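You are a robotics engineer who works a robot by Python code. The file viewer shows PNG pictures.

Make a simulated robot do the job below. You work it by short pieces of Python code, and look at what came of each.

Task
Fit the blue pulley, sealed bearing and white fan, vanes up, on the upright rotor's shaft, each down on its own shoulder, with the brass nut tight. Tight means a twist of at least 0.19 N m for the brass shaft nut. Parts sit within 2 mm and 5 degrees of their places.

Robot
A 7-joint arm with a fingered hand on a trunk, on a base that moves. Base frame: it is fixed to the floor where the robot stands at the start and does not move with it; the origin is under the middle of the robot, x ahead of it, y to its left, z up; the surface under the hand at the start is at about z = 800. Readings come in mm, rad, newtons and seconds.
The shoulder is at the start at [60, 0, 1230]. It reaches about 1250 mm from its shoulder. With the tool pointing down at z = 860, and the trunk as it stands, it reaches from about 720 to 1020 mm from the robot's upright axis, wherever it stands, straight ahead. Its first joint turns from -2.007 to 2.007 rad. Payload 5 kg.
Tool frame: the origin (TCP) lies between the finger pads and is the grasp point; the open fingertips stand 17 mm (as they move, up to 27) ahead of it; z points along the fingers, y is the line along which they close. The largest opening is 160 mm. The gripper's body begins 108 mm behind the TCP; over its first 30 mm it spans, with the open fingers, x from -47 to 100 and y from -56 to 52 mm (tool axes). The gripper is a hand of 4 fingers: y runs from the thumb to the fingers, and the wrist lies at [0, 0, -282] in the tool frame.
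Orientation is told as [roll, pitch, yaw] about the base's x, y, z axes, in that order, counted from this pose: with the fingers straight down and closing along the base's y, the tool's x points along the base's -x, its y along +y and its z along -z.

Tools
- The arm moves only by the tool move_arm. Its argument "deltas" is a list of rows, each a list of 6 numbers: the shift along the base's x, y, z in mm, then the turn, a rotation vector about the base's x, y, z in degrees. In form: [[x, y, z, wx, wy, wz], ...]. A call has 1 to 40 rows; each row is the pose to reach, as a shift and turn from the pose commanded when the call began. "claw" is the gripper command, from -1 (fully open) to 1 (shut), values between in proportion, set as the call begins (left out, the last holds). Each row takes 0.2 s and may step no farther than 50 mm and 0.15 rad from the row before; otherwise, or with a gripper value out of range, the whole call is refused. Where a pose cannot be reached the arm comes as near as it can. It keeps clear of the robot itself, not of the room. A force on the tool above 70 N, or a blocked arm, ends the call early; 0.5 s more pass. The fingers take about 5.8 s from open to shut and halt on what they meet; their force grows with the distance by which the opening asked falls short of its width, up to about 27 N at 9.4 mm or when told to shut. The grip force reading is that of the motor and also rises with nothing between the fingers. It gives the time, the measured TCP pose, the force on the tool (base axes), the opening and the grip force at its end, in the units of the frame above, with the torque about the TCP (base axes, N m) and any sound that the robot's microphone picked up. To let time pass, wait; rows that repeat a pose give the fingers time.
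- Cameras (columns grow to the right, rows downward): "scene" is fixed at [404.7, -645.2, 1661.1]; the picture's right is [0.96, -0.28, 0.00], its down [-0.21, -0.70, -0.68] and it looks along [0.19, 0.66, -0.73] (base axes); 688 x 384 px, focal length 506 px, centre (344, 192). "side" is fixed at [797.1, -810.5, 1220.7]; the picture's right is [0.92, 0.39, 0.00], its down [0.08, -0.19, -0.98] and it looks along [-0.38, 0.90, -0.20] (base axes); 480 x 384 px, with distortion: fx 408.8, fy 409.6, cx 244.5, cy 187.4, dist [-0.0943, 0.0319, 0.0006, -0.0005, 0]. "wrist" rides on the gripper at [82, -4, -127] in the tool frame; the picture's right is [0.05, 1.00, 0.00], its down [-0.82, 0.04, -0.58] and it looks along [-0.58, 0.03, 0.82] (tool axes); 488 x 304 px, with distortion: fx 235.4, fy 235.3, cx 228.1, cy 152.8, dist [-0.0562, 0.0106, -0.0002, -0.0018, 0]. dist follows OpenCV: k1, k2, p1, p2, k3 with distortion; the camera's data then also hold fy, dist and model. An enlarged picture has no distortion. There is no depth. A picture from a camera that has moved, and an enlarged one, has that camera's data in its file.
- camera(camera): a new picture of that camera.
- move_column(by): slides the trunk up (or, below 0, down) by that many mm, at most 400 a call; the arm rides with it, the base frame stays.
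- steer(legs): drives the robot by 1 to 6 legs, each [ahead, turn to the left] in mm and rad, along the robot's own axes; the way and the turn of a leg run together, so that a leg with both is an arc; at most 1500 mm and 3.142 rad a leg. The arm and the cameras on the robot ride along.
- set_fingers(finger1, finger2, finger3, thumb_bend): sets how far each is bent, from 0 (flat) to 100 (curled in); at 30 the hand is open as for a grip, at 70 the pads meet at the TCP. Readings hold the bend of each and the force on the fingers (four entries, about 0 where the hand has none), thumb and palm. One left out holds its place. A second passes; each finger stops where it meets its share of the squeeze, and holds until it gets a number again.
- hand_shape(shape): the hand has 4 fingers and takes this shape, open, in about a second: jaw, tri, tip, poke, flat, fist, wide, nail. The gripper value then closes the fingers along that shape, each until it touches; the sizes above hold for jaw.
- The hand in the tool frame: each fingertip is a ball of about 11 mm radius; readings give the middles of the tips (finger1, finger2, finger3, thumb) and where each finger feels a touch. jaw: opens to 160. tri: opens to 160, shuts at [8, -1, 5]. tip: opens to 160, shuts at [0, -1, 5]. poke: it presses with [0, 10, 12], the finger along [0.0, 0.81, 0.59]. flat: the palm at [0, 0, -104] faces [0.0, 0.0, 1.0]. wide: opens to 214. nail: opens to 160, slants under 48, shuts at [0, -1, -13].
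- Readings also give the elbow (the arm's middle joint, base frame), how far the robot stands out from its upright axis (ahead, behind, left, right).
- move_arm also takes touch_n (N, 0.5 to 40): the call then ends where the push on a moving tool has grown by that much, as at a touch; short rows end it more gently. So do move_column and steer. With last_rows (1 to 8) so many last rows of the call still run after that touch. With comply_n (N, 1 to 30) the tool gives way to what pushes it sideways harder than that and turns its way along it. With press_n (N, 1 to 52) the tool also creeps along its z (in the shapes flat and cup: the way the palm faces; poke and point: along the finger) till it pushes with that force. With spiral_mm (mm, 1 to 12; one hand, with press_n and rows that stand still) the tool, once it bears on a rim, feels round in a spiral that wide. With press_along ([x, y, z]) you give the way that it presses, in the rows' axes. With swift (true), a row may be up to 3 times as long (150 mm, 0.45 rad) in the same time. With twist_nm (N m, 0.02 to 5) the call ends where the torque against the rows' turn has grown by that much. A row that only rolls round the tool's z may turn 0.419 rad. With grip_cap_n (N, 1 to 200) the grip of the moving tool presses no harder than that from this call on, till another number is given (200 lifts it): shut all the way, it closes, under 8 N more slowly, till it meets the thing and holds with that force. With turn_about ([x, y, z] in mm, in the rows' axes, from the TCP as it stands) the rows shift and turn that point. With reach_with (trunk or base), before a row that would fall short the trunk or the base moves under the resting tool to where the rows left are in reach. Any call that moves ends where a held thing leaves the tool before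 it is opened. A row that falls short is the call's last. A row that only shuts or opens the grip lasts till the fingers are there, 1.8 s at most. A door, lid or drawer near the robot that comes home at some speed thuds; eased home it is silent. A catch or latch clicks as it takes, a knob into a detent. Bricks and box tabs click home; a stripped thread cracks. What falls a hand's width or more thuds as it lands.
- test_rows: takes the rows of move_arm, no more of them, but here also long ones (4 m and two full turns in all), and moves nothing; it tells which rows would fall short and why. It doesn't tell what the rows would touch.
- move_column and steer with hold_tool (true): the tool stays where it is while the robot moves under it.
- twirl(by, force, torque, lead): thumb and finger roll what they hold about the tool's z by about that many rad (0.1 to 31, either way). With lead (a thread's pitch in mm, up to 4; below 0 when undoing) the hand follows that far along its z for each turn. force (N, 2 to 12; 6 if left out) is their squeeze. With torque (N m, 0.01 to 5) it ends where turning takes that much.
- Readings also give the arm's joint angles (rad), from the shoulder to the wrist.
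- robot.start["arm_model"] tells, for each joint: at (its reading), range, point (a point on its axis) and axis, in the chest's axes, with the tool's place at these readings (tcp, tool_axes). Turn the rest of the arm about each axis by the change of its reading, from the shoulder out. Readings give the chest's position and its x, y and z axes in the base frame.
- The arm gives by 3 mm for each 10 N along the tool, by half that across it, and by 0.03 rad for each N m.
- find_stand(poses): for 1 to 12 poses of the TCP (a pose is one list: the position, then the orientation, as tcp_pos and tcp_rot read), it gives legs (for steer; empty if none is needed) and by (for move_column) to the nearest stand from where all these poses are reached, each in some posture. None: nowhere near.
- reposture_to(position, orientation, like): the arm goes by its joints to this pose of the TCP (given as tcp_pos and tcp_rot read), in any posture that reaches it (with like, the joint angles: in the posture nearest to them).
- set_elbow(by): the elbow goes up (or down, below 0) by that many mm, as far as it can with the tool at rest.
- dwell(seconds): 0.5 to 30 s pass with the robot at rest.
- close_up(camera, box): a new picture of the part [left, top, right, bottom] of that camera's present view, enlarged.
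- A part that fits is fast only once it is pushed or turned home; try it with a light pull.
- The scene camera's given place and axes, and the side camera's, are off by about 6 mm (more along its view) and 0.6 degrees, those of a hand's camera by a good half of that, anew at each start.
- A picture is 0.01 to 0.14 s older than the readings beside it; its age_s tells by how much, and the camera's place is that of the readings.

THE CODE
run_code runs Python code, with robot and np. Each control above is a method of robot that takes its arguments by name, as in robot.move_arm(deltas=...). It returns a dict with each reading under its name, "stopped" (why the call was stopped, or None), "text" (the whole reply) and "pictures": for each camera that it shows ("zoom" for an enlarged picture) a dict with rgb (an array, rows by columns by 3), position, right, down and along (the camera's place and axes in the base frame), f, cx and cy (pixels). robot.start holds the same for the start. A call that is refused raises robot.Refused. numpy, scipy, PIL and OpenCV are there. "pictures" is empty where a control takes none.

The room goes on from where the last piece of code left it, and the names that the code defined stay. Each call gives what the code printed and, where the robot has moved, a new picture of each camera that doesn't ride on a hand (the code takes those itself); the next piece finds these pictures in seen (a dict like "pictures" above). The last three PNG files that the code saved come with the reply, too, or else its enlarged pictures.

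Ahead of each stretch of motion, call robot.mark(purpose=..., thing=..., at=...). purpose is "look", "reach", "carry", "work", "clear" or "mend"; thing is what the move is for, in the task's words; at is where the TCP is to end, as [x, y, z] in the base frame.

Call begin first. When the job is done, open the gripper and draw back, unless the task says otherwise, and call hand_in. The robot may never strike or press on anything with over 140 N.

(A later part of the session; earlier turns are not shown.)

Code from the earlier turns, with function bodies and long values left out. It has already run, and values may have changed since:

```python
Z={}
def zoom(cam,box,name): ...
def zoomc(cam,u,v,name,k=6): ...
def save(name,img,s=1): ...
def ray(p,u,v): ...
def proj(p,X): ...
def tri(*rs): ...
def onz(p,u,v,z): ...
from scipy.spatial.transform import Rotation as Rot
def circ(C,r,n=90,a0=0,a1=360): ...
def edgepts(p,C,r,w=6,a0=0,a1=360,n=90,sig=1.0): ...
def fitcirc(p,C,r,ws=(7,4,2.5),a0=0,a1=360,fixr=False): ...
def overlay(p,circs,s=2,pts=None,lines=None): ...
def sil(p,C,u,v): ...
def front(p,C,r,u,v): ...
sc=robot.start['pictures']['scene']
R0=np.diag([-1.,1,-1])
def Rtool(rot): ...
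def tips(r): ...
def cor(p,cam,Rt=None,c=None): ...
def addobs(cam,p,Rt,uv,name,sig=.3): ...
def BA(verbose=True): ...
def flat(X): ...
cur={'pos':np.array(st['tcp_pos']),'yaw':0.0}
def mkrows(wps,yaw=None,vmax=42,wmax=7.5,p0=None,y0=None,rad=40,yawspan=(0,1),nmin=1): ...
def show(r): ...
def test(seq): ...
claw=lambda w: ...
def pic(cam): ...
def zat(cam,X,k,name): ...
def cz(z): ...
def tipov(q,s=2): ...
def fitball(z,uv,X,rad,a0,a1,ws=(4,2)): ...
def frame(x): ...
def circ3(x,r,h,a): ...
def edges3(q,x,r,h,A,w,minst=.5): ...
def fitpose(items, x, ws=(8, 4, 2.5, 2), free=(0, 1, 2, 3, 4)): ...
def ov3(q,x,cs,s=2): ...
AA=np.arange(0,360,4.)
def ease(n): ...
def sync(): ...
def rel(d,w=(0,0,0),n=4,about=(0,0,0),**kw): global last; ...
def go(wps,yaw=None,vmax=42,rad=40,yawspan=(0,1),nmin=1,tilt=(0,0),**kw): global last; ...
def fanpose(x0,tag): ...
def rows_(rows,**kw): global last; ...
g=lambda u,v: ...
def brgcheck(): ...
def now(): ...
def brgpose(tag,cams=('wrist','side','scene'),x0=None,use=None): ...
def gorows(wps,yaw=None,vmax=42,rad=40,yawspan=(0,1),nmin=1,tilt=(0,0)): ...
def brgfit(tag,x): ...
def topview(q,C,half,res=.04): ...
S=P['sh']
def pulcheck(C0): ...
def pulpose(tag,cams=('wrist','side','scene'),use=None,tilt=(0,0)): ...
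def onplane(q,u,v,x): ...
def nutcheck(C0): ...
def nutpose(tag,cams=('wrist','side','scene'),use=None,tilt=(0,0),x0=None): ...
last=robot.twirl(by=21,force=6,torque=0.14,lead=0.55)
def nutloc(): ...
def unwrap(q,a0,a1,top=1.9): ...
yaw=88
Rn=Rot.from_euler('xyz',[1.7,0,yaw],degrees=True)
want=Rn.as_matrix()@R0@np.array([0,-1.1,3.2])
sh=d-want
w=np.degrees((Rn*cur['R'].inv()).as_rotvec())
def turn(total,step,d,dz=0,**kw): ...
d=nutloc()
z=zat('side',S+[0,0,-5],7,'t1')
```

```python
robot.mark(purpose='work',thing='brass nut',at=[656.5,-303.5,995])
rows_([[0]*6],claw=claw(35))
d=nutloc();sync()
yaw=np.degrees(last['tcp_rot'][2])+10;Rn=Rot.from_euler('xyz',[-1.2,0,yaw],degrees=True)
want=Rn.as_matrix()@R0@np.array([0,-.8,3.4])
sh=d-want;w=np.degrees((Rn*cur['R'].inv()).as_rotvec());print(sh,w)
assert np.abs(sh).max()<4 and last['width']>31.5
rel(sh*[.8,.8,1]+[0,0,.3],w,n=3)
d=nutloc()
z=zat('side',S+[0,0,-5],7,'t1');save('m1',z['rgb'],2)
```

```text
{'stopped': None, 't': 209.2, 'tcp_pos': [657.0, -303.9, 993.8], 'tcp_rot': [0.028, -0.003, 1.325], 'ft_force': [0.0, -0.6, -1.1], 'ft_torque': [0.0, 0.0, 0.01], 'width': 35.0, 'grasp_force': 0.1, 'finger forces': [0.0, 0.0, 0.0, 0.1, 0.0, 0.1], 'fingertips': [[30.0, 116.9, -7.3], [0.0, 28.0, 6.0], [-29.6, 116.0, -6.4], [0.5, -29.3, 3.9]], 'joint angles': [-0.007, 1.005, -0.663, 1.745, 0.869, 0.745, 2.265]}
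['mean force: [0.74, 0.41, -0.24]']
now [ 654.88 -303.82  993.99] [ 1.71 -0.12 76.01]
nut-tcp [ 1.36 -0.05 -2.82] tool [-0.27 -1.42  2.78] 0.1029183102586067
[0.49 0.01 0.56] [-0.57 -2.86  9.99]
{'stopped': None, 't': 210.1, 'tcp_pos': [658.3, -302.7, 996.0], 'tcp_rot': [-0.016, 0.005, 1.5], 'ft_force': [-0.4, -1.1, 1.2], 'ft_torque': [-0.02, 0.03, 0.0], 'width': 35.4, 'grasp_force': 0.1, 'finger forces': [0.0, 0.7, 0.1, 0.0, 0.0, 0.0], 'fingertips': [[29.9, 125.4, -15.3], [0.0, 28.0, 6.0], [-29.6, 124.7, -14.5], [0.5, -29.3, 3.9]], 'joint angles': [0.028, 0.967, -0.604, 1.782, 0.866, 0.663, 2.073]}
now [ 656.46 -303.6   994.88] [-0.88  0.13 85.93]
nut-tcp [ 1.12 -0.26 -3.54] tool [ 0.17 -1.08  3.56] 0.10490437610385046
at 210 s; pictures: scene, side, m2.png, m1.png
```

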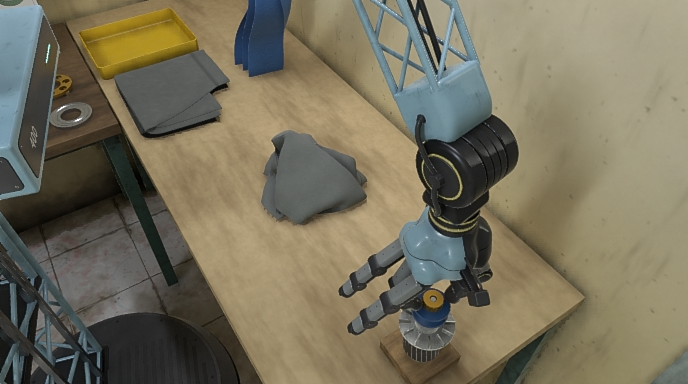

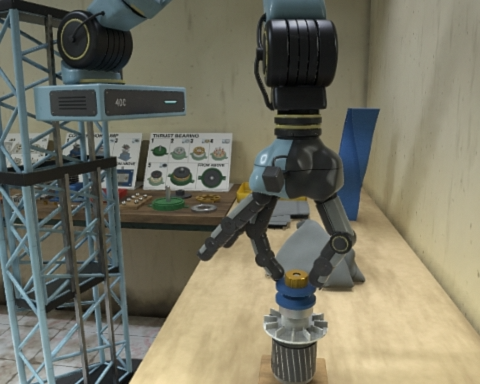

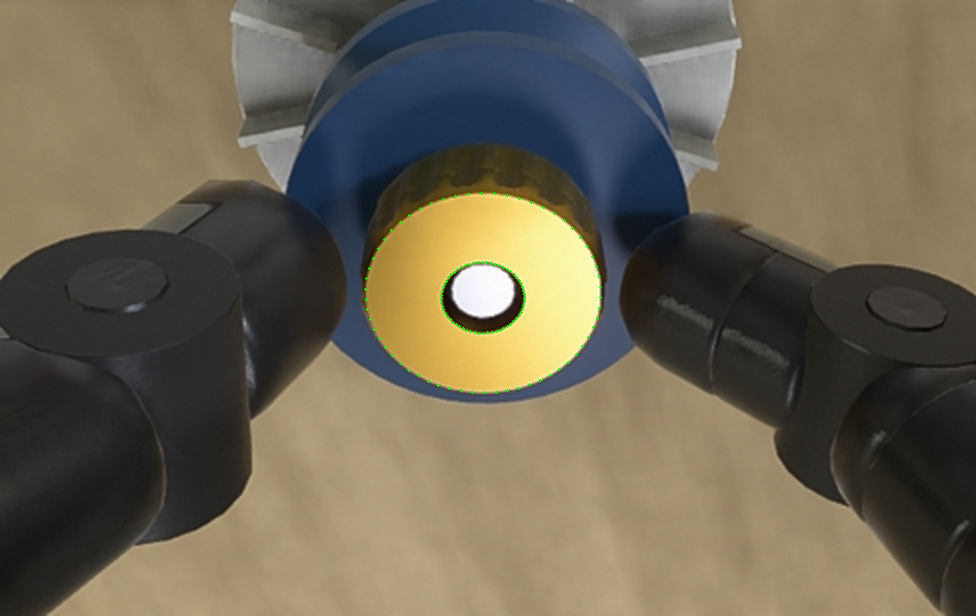

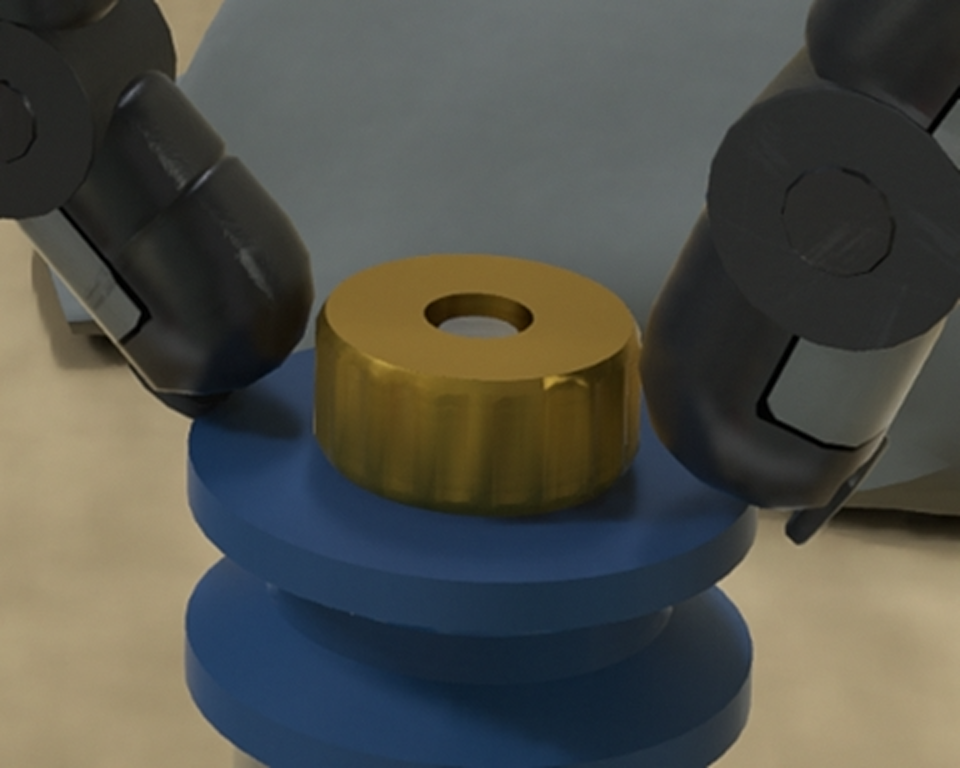

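```python
a=np.radians(86)
rows_([[0,0,.2,.45*np.cos(a),.45*np.sin(a),0]]*5,claw=1,grip_cap_n=25)
d=nutloc()
z=zat('side',S+[0,0,-5],7,'t1');save('m1',z['rgb'],2)
Z['e0']=zat('scene',S+[0,0,-6],8,'t')
```

```text
{'stopped': None, 't': 212.3, 'tcp_pos': [658.5, -302.6, 995.7], 'tcp_rot': [-0.015, 0.003, 1.495], 'ft_force': [2.4, -1.4, -2.2], 'ft_torque': [0.01, -0.01, -0.08], 'width': 27.0, 'grasp_force': 24.6, 'finger forces': [0.0, 21.6, 0.0, 0.0, 23.2, 0.0], 'fingertips': [[29.4, 98.0, 4.1], [-0.5, 23.3, 6.1], [-30.3, 101.8, 1.4], [-0.4, -25.0, 3.9]], 'joint angles': [0.026, 0.967, -0.606, 1.782, 0.867, 0.663, 2.077]}
['mean force: [0.59, -0.18, 0.02]', 'touch: [-, [0.8, 16.1, 5.8], -, [-1.5, -15.7, 4.0]]']
now [ 656.12 -302.64  994.63] [-0.81  0.23 85.76]
nut-tcp [ 0.58 -0.3  -3.45] tool [ 0.25 -0.55  3.46] 0.09889387078322331
at 212 s; pictures: scene, side, m2.png, m1.png
```

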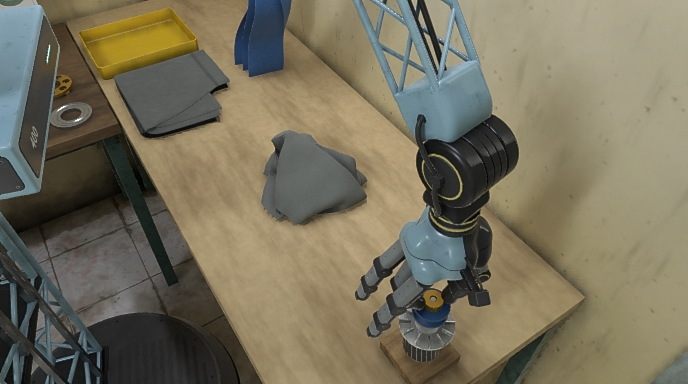

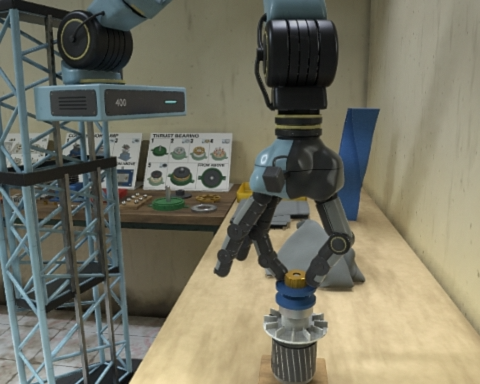

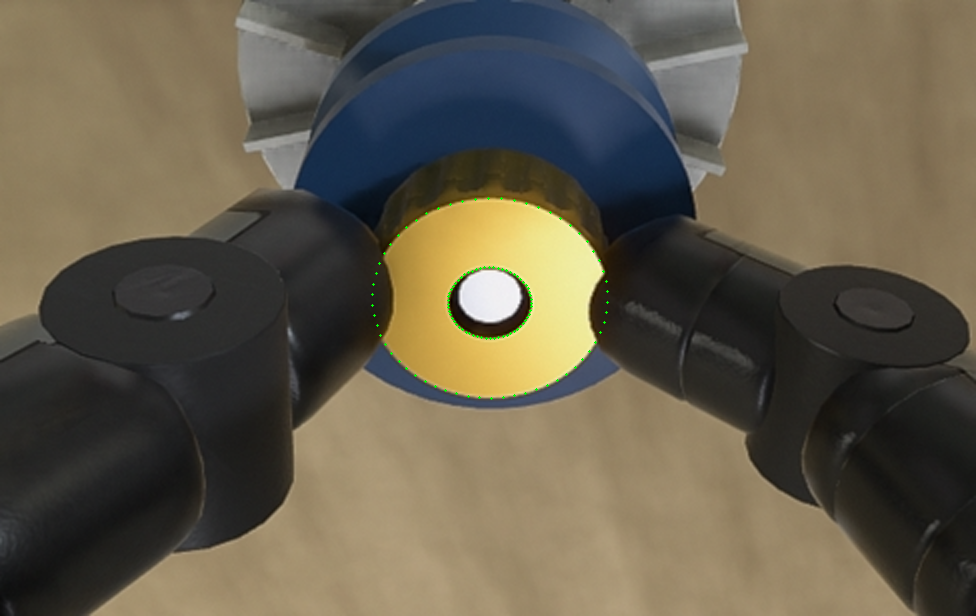

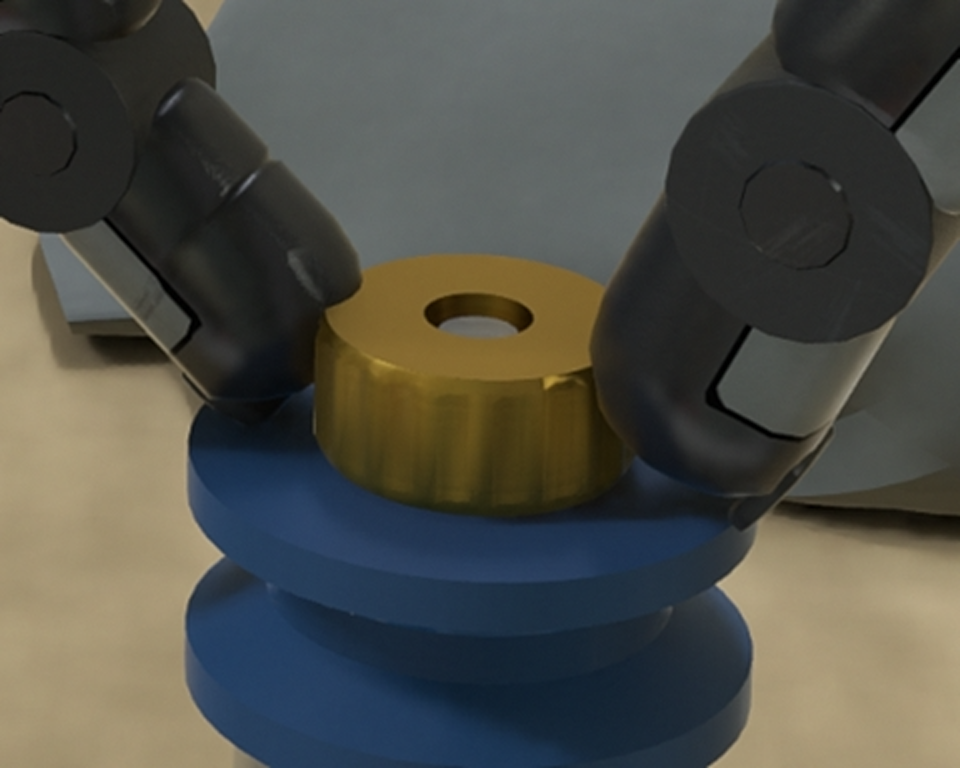

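```python
turn(11,1.0,d,dz=-.2,twist_nm=0.36)
d=nutloc()
Z['e1']=zat('scene',S+[0,0,-6],8,'t')
z=zat('side',S+[0,0,-5],7,'t1');save('m3',z['rgb'],2)
save('m1',np.clip(1.6*np.vstack([unwrap(cz(Z[t]),175,300,1.9) for t in('d0','d1','e0','e1')]).astype(float),0,255))
```

```text
{'stopped': None, 't': 216.1, 'tcp_pos': [658.0, -303.3, 995.8], 'tcp_rot': [-0.013, 0.003, 1.315], 'ft_force': [-0.1, 0.9, 0.7], 'ft_torque': [-0.05, -0.02, 0.28], 'width': 26.3, 'grasp_force': 25.3, 'finger forces': [0.1, 23.0, 0.1, 0.0, 22.3, 0.0], 'fingertips': [[29.4, 98.0, 4.1], [-0.5, 23.3, 6.1], [-30.1, 96.1, 3.7], [-0.4, -25.0, 3.9]], 'joint angles': [-0.002, 0.983, -0.646, 1.78, 0.901, 0.688, 2.238]}
['touch: [-, [0.9, 16.7, 6.0], -, [1.2, -14.4, 4.8]]']
now [ 657.08 -303.3   995.77] [-0.61  0.28 75.42]
nut-tcp [ 0.36 -0.22 -4.35] tool [ 0.1  -0.35  4.36] 0.10265144555945425
at 216 s; pictures: scene, side, m2.png, m3.png, m1.png
```

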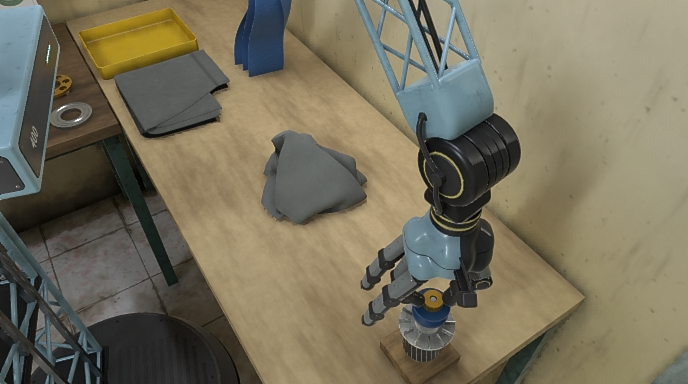

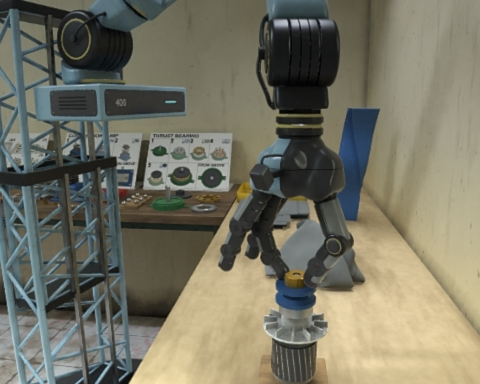

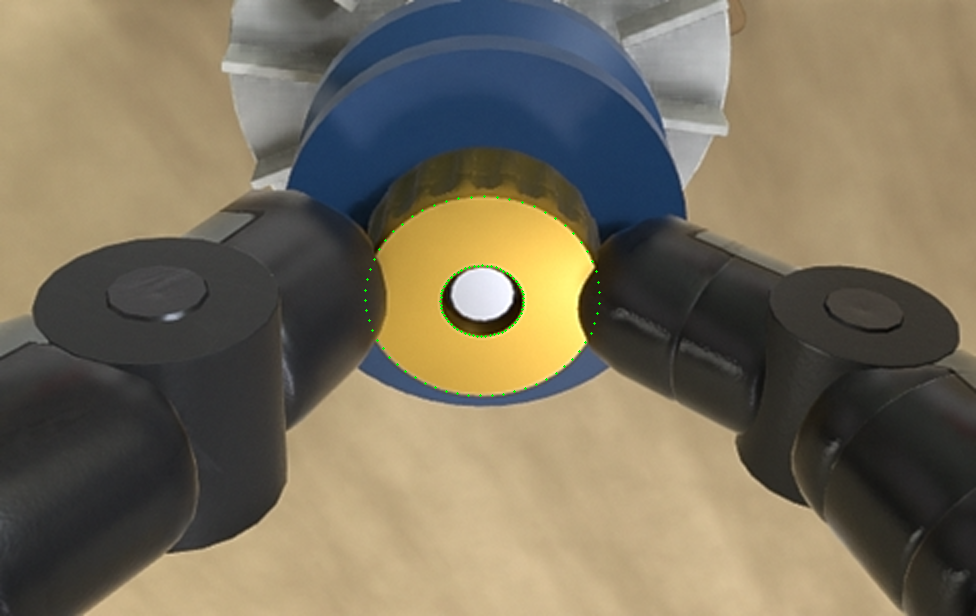

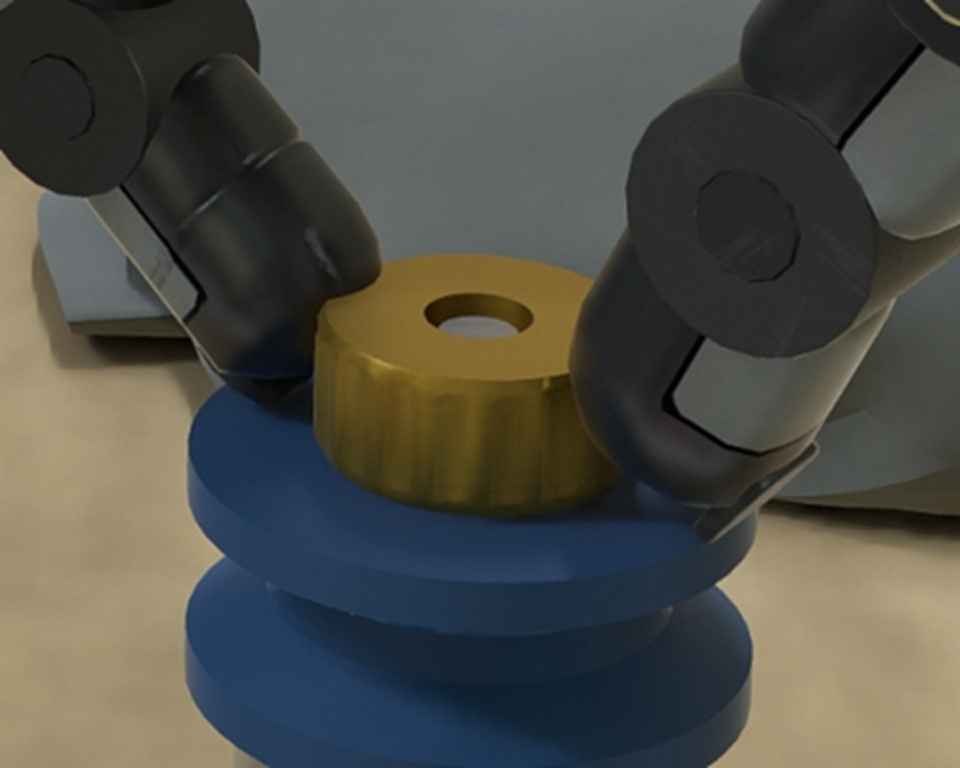

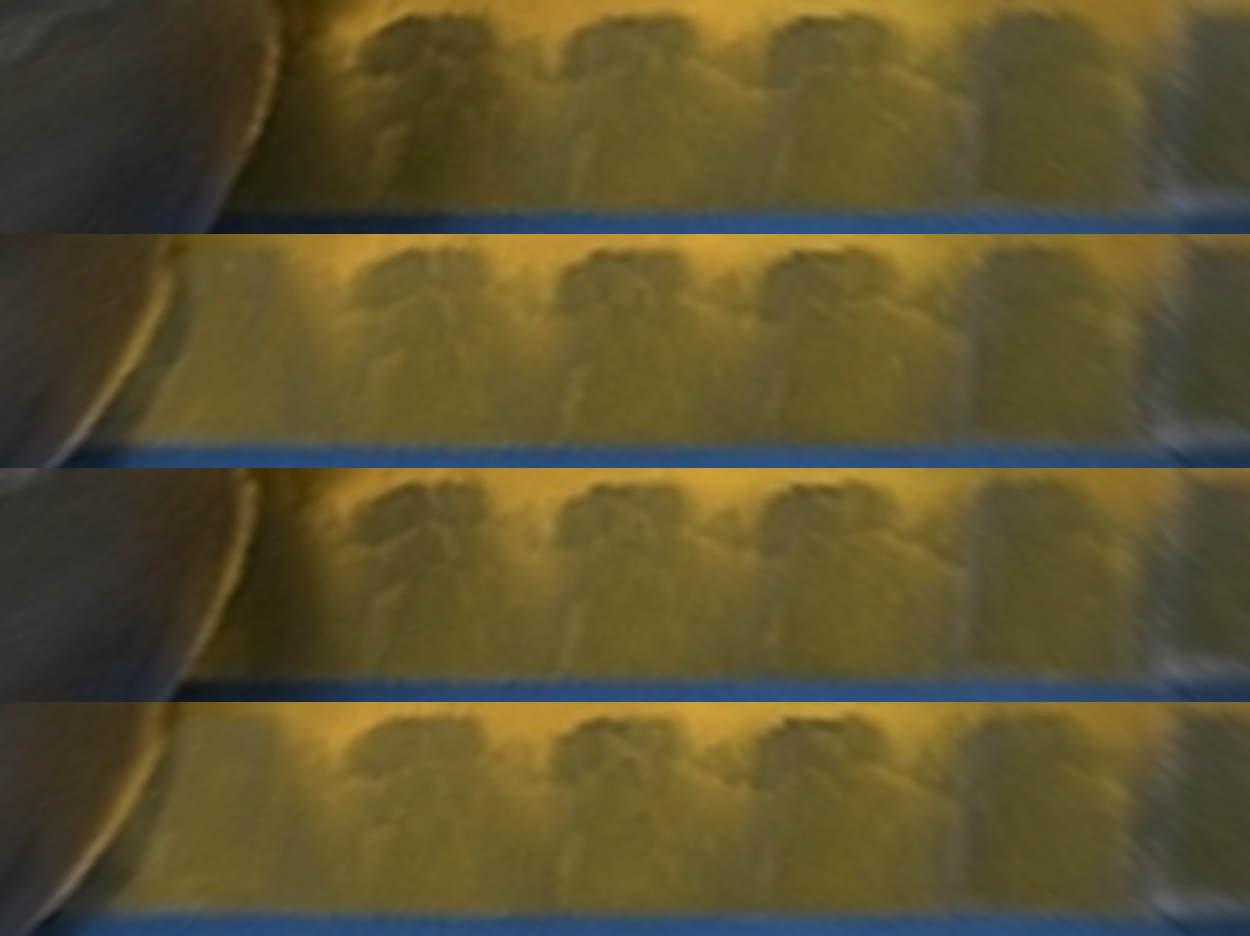

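```python
last=robot.dwell(seconds=0.5);print(last['text'])
assert last['ft_torque'][2]>=0.23
robot.mark(purpose='clear',thing='brass nut',at=[630,-230,1130])
rows_([[0]*6],claw=claw(50))
assert last['width']>38
sync()
go([cur['pos']+[0,0,70],[630,-230,1130]],vmax=35,claw=claw(100))
xn=nutpose('f',cams=('side','scene'),x0=np.r_[S+[0,0,1.9],0,0])
qs=cz(zat('side',S+[0,0,-35],4.2,'fs'));qc=cz(zat('scene',S+[0,0,-35],5,'fc'))
xp,m,n=fitpose([(q,28,0,AA) for q in(qs,qc)],np.r_[S+[0,0,-12.3],0,0],ws=(3,2,1.5));print('pulley top',xp[:3]-S,xp[3:],m)
xf,m,n=fitpose([(qs,45,0,np.arange(205,365,3.)),(qc,45,0,np.arange(155,315,3.))],np.r_[S+[0,0,-76],0,0],ws=(2.5,2,1.5),free=(0,1,2));print('fan underside',xf[:3]-S,m)
save('m1',overlay(qs,[(S+[0,0,h],r) for r,h in[(28,-36),(23.2,-52),(45,-76)]],2));save('m2',qc['rgb'],2)
a=pic('scene')['rgb'];save('m3',np.vstack([sc['rgb'],a]),1.3)
```

```text
t: 216.6
tcp_pos: [658.0, -303.4, 995.8]
tcp_rot: [-0.014, 0.003, 1.315]
ft_force: [0.5, 0.2, -0.5]
mean force: [-0.82, 0.56, 0.15]
ft_torque: [-0.01, -0.06, 0.24]
width: 26.3
grasp_force: 25.7
shape: tip
bend: [24.0, 64.0, 26.0, 64.0]
finger forces: [0.0, 23.0, 0.0, 0.0, 22.3, 0.0]
fingertips: [[29.4, 98.0, 4.1], [-0.5, 23.3, 6.1], [-30.1, 96.1, 3.7], [0.3, -23.5, 4.5]]
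touch: [-, [0.0, 16.1, 5.3], -, [0.8, -15.5, 4.1]]
joint angles: [-0.002, 0.983, -0.644, 1.78, 0.904, 0.686, 2.238]
elbow: [496.9, -25.8, 1612.8]
trunk travel left (down, up): [-719.0, 271.0]
robot x, y, heading: [-0.3, 0.2, 0.003]
stands out: [738.0, 310.0, 350.0, 409.0]
chest position: [0.3, -0.1, 1364.9]
chest axes: [[1.0, 0.0, -0.0002], [0.0, 1.0, 0.0001], [0.0002, -0.0001, 1.0]]
{'stopped': None, 't': 218.9, 'tcp_pos': [658.1, -303.4, 995.3], 'tcp_rot': [-0.012, 0.003, 1.304], 'ft_force': [-0.1, -0.8, -0.2], 'ft_torque': [0.01, 0.0, 0.01], 'width': 50.8, 'grasp_force': 0.0, 'finger forces': [0.0, 0.0, 0.0, 0.0, 0.1, 0.1], 'fingertips': [[30.2, 123.8, -14.4], [-0.3, 35.5, 6.2], [-30.4, 120.7, -11.1], [0.1, -38.4, 4.7]], 'joint angles': [-0.002, 0.984, -0.646, 1.778, 0.904, 0.689, 2.244]}
['mean force: [0.07, 0.11, -0.31]']
{'stopped': None, 't': 220.8, 'tcp_pos': [628.9, -229.7, 1130.4], 'tcp_rot': [0.002, -0.004, 1.305], 'ft_force': [0.6, -0.2, 1.2], 'ft_torque': [0.0, 0.02, 0.03], 'width': 96.8, 'grasp_force': 0.1, 'finger forces': [0.0, 0.0, 0.1, 0.1, 0.1, 0.0], 'fingertips': [[30.2, 123.8, -14.4], [0.0, 59.5, 6.5], [-30.4, 120.7, -11.1], [0.3, -63.3, 3.9]], 'joint angles': [-0.225, 0.74, -0.803, 1.937, 0.75, 0.798, 2.4]}
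now [ 627.39 -227.71 1128.95] [ 0.2  -0.15 74.78]
nut [ 657.27 -302.24  991.06    0.03   -0.06] 0.10558077545054667 322 tool [ 64.43 -48.87 137.55] to shaft top [ 0.01 -0.06  1.91]
pulley top [ -0.23  -0.32 -12.54] [-0.04  0.05] 0.10103964837210233
fan underside [  0.41  -0.06 -76.08] 0.11349175146468413
at 221 s; pictures: scene, side, m1.png, m2.png, m3.png
```

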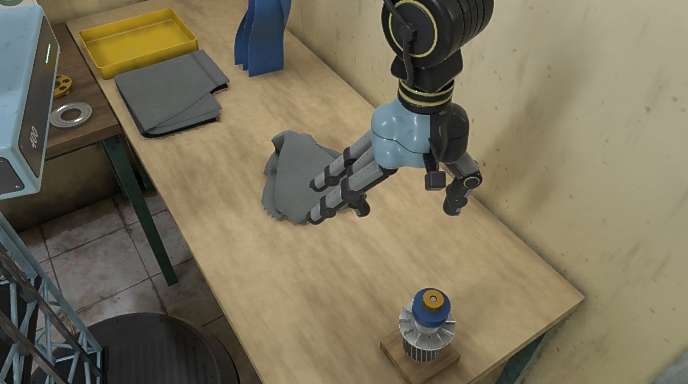

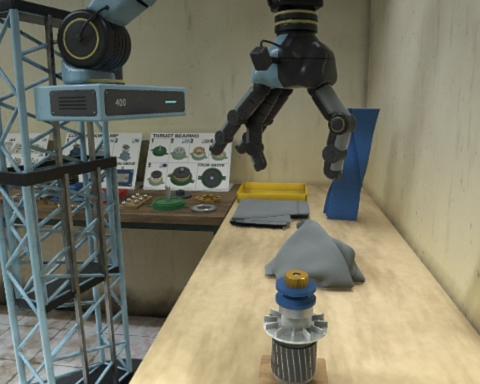

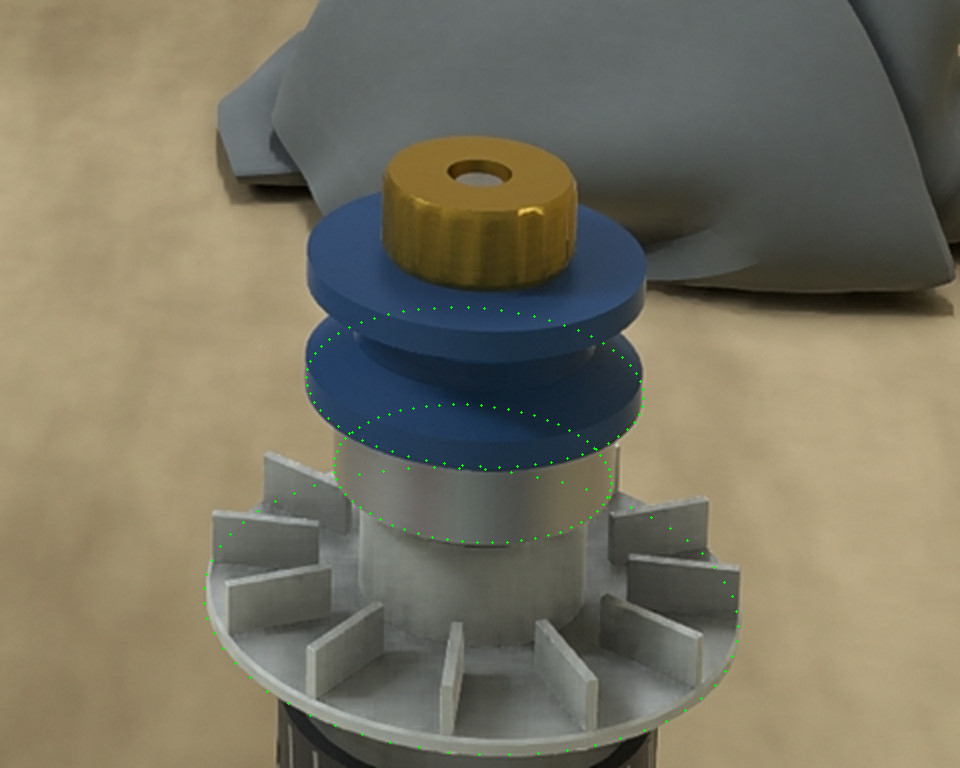

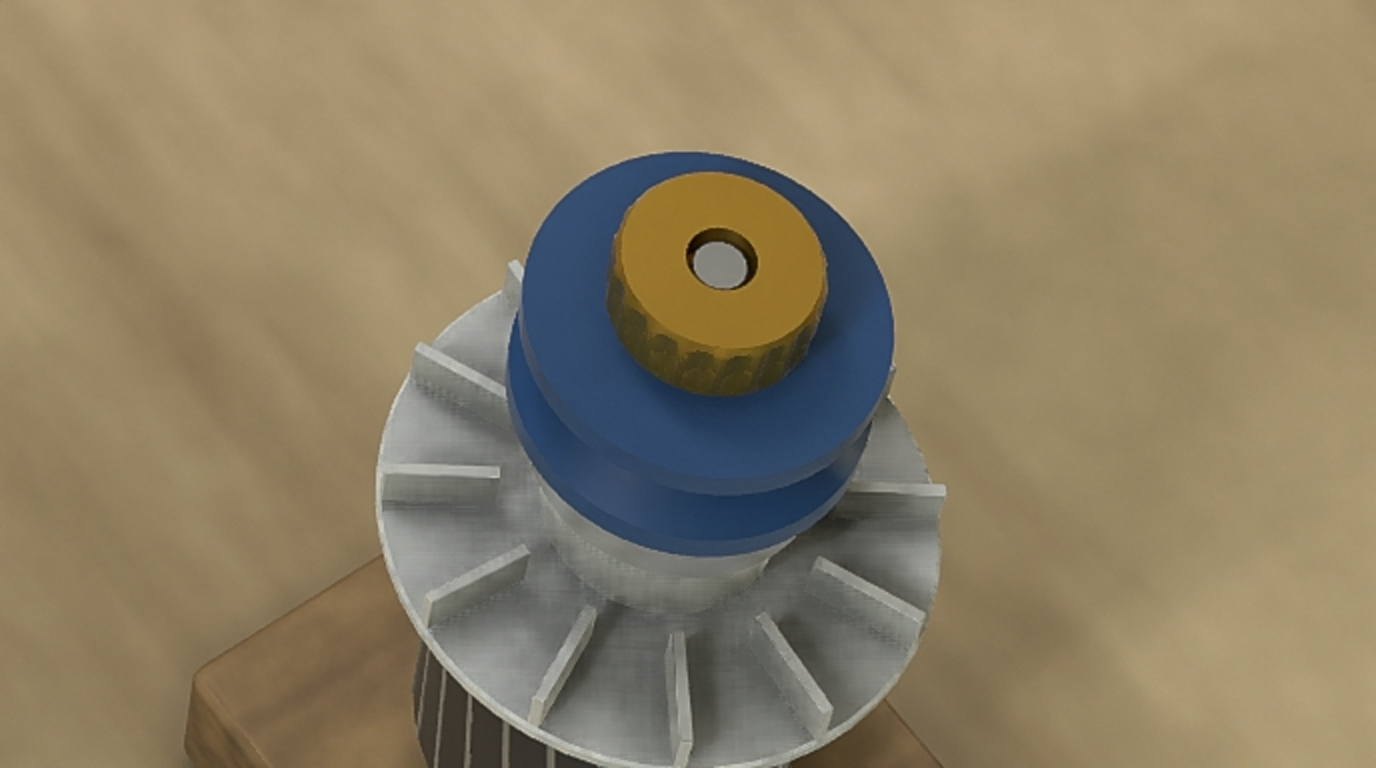

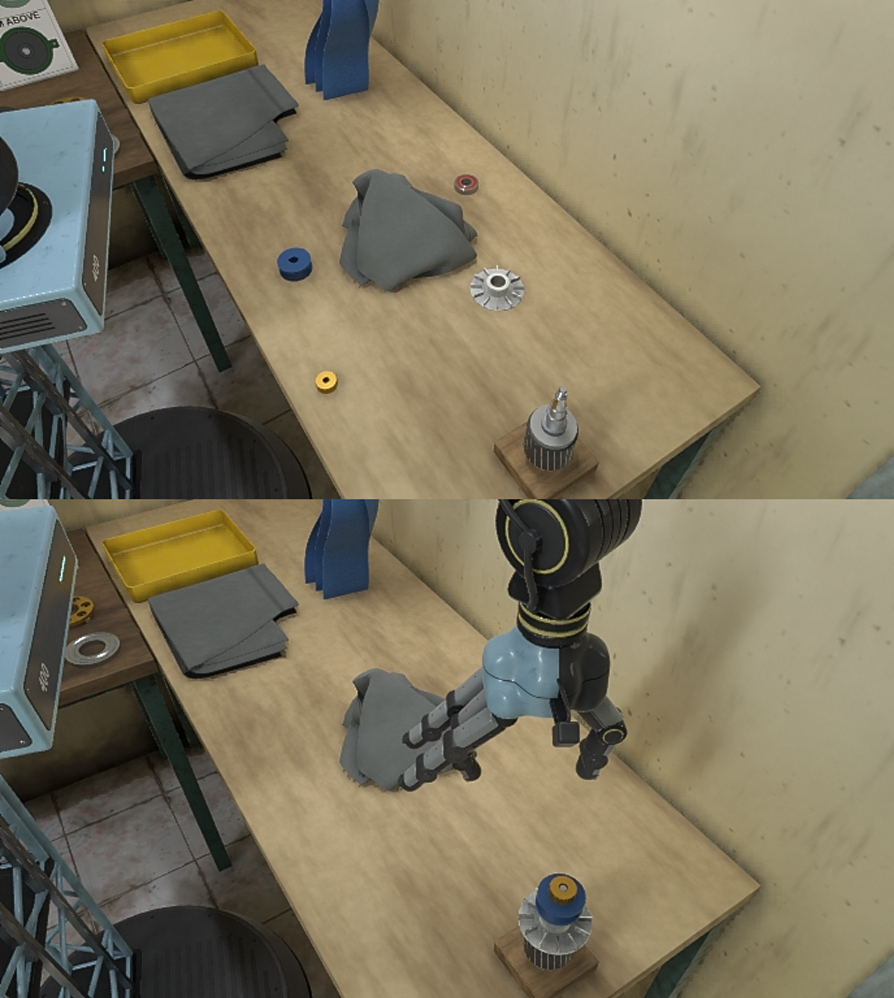

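```python
Z['e2']=zat('scene',S+[0,0,-6],8,'t')
save('m1',np.clip(1.6*np.vstack([unwrap(cz(Z[t]),175,300,1.9) for t in('e0','e1','e2')]).astype(float),0,255))
```

```text
at 221 s; pictures: m1.png
```

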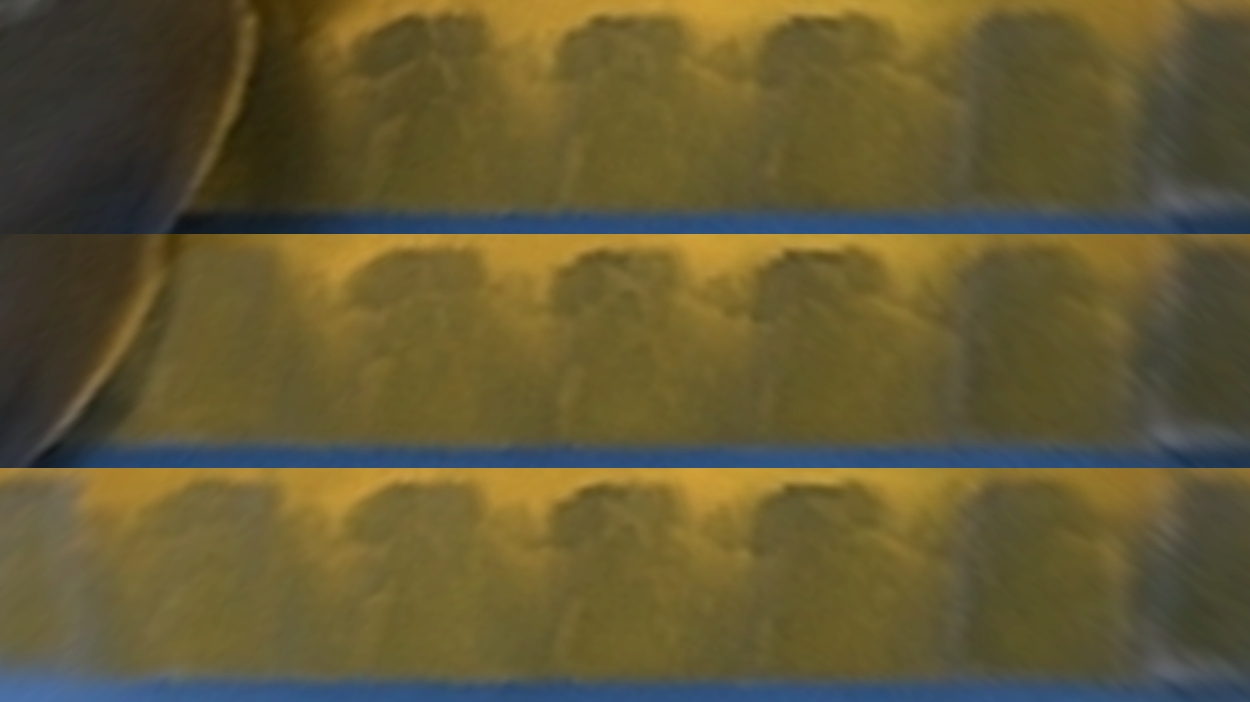

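Request:
hand_in()

```text
Handed in.
```

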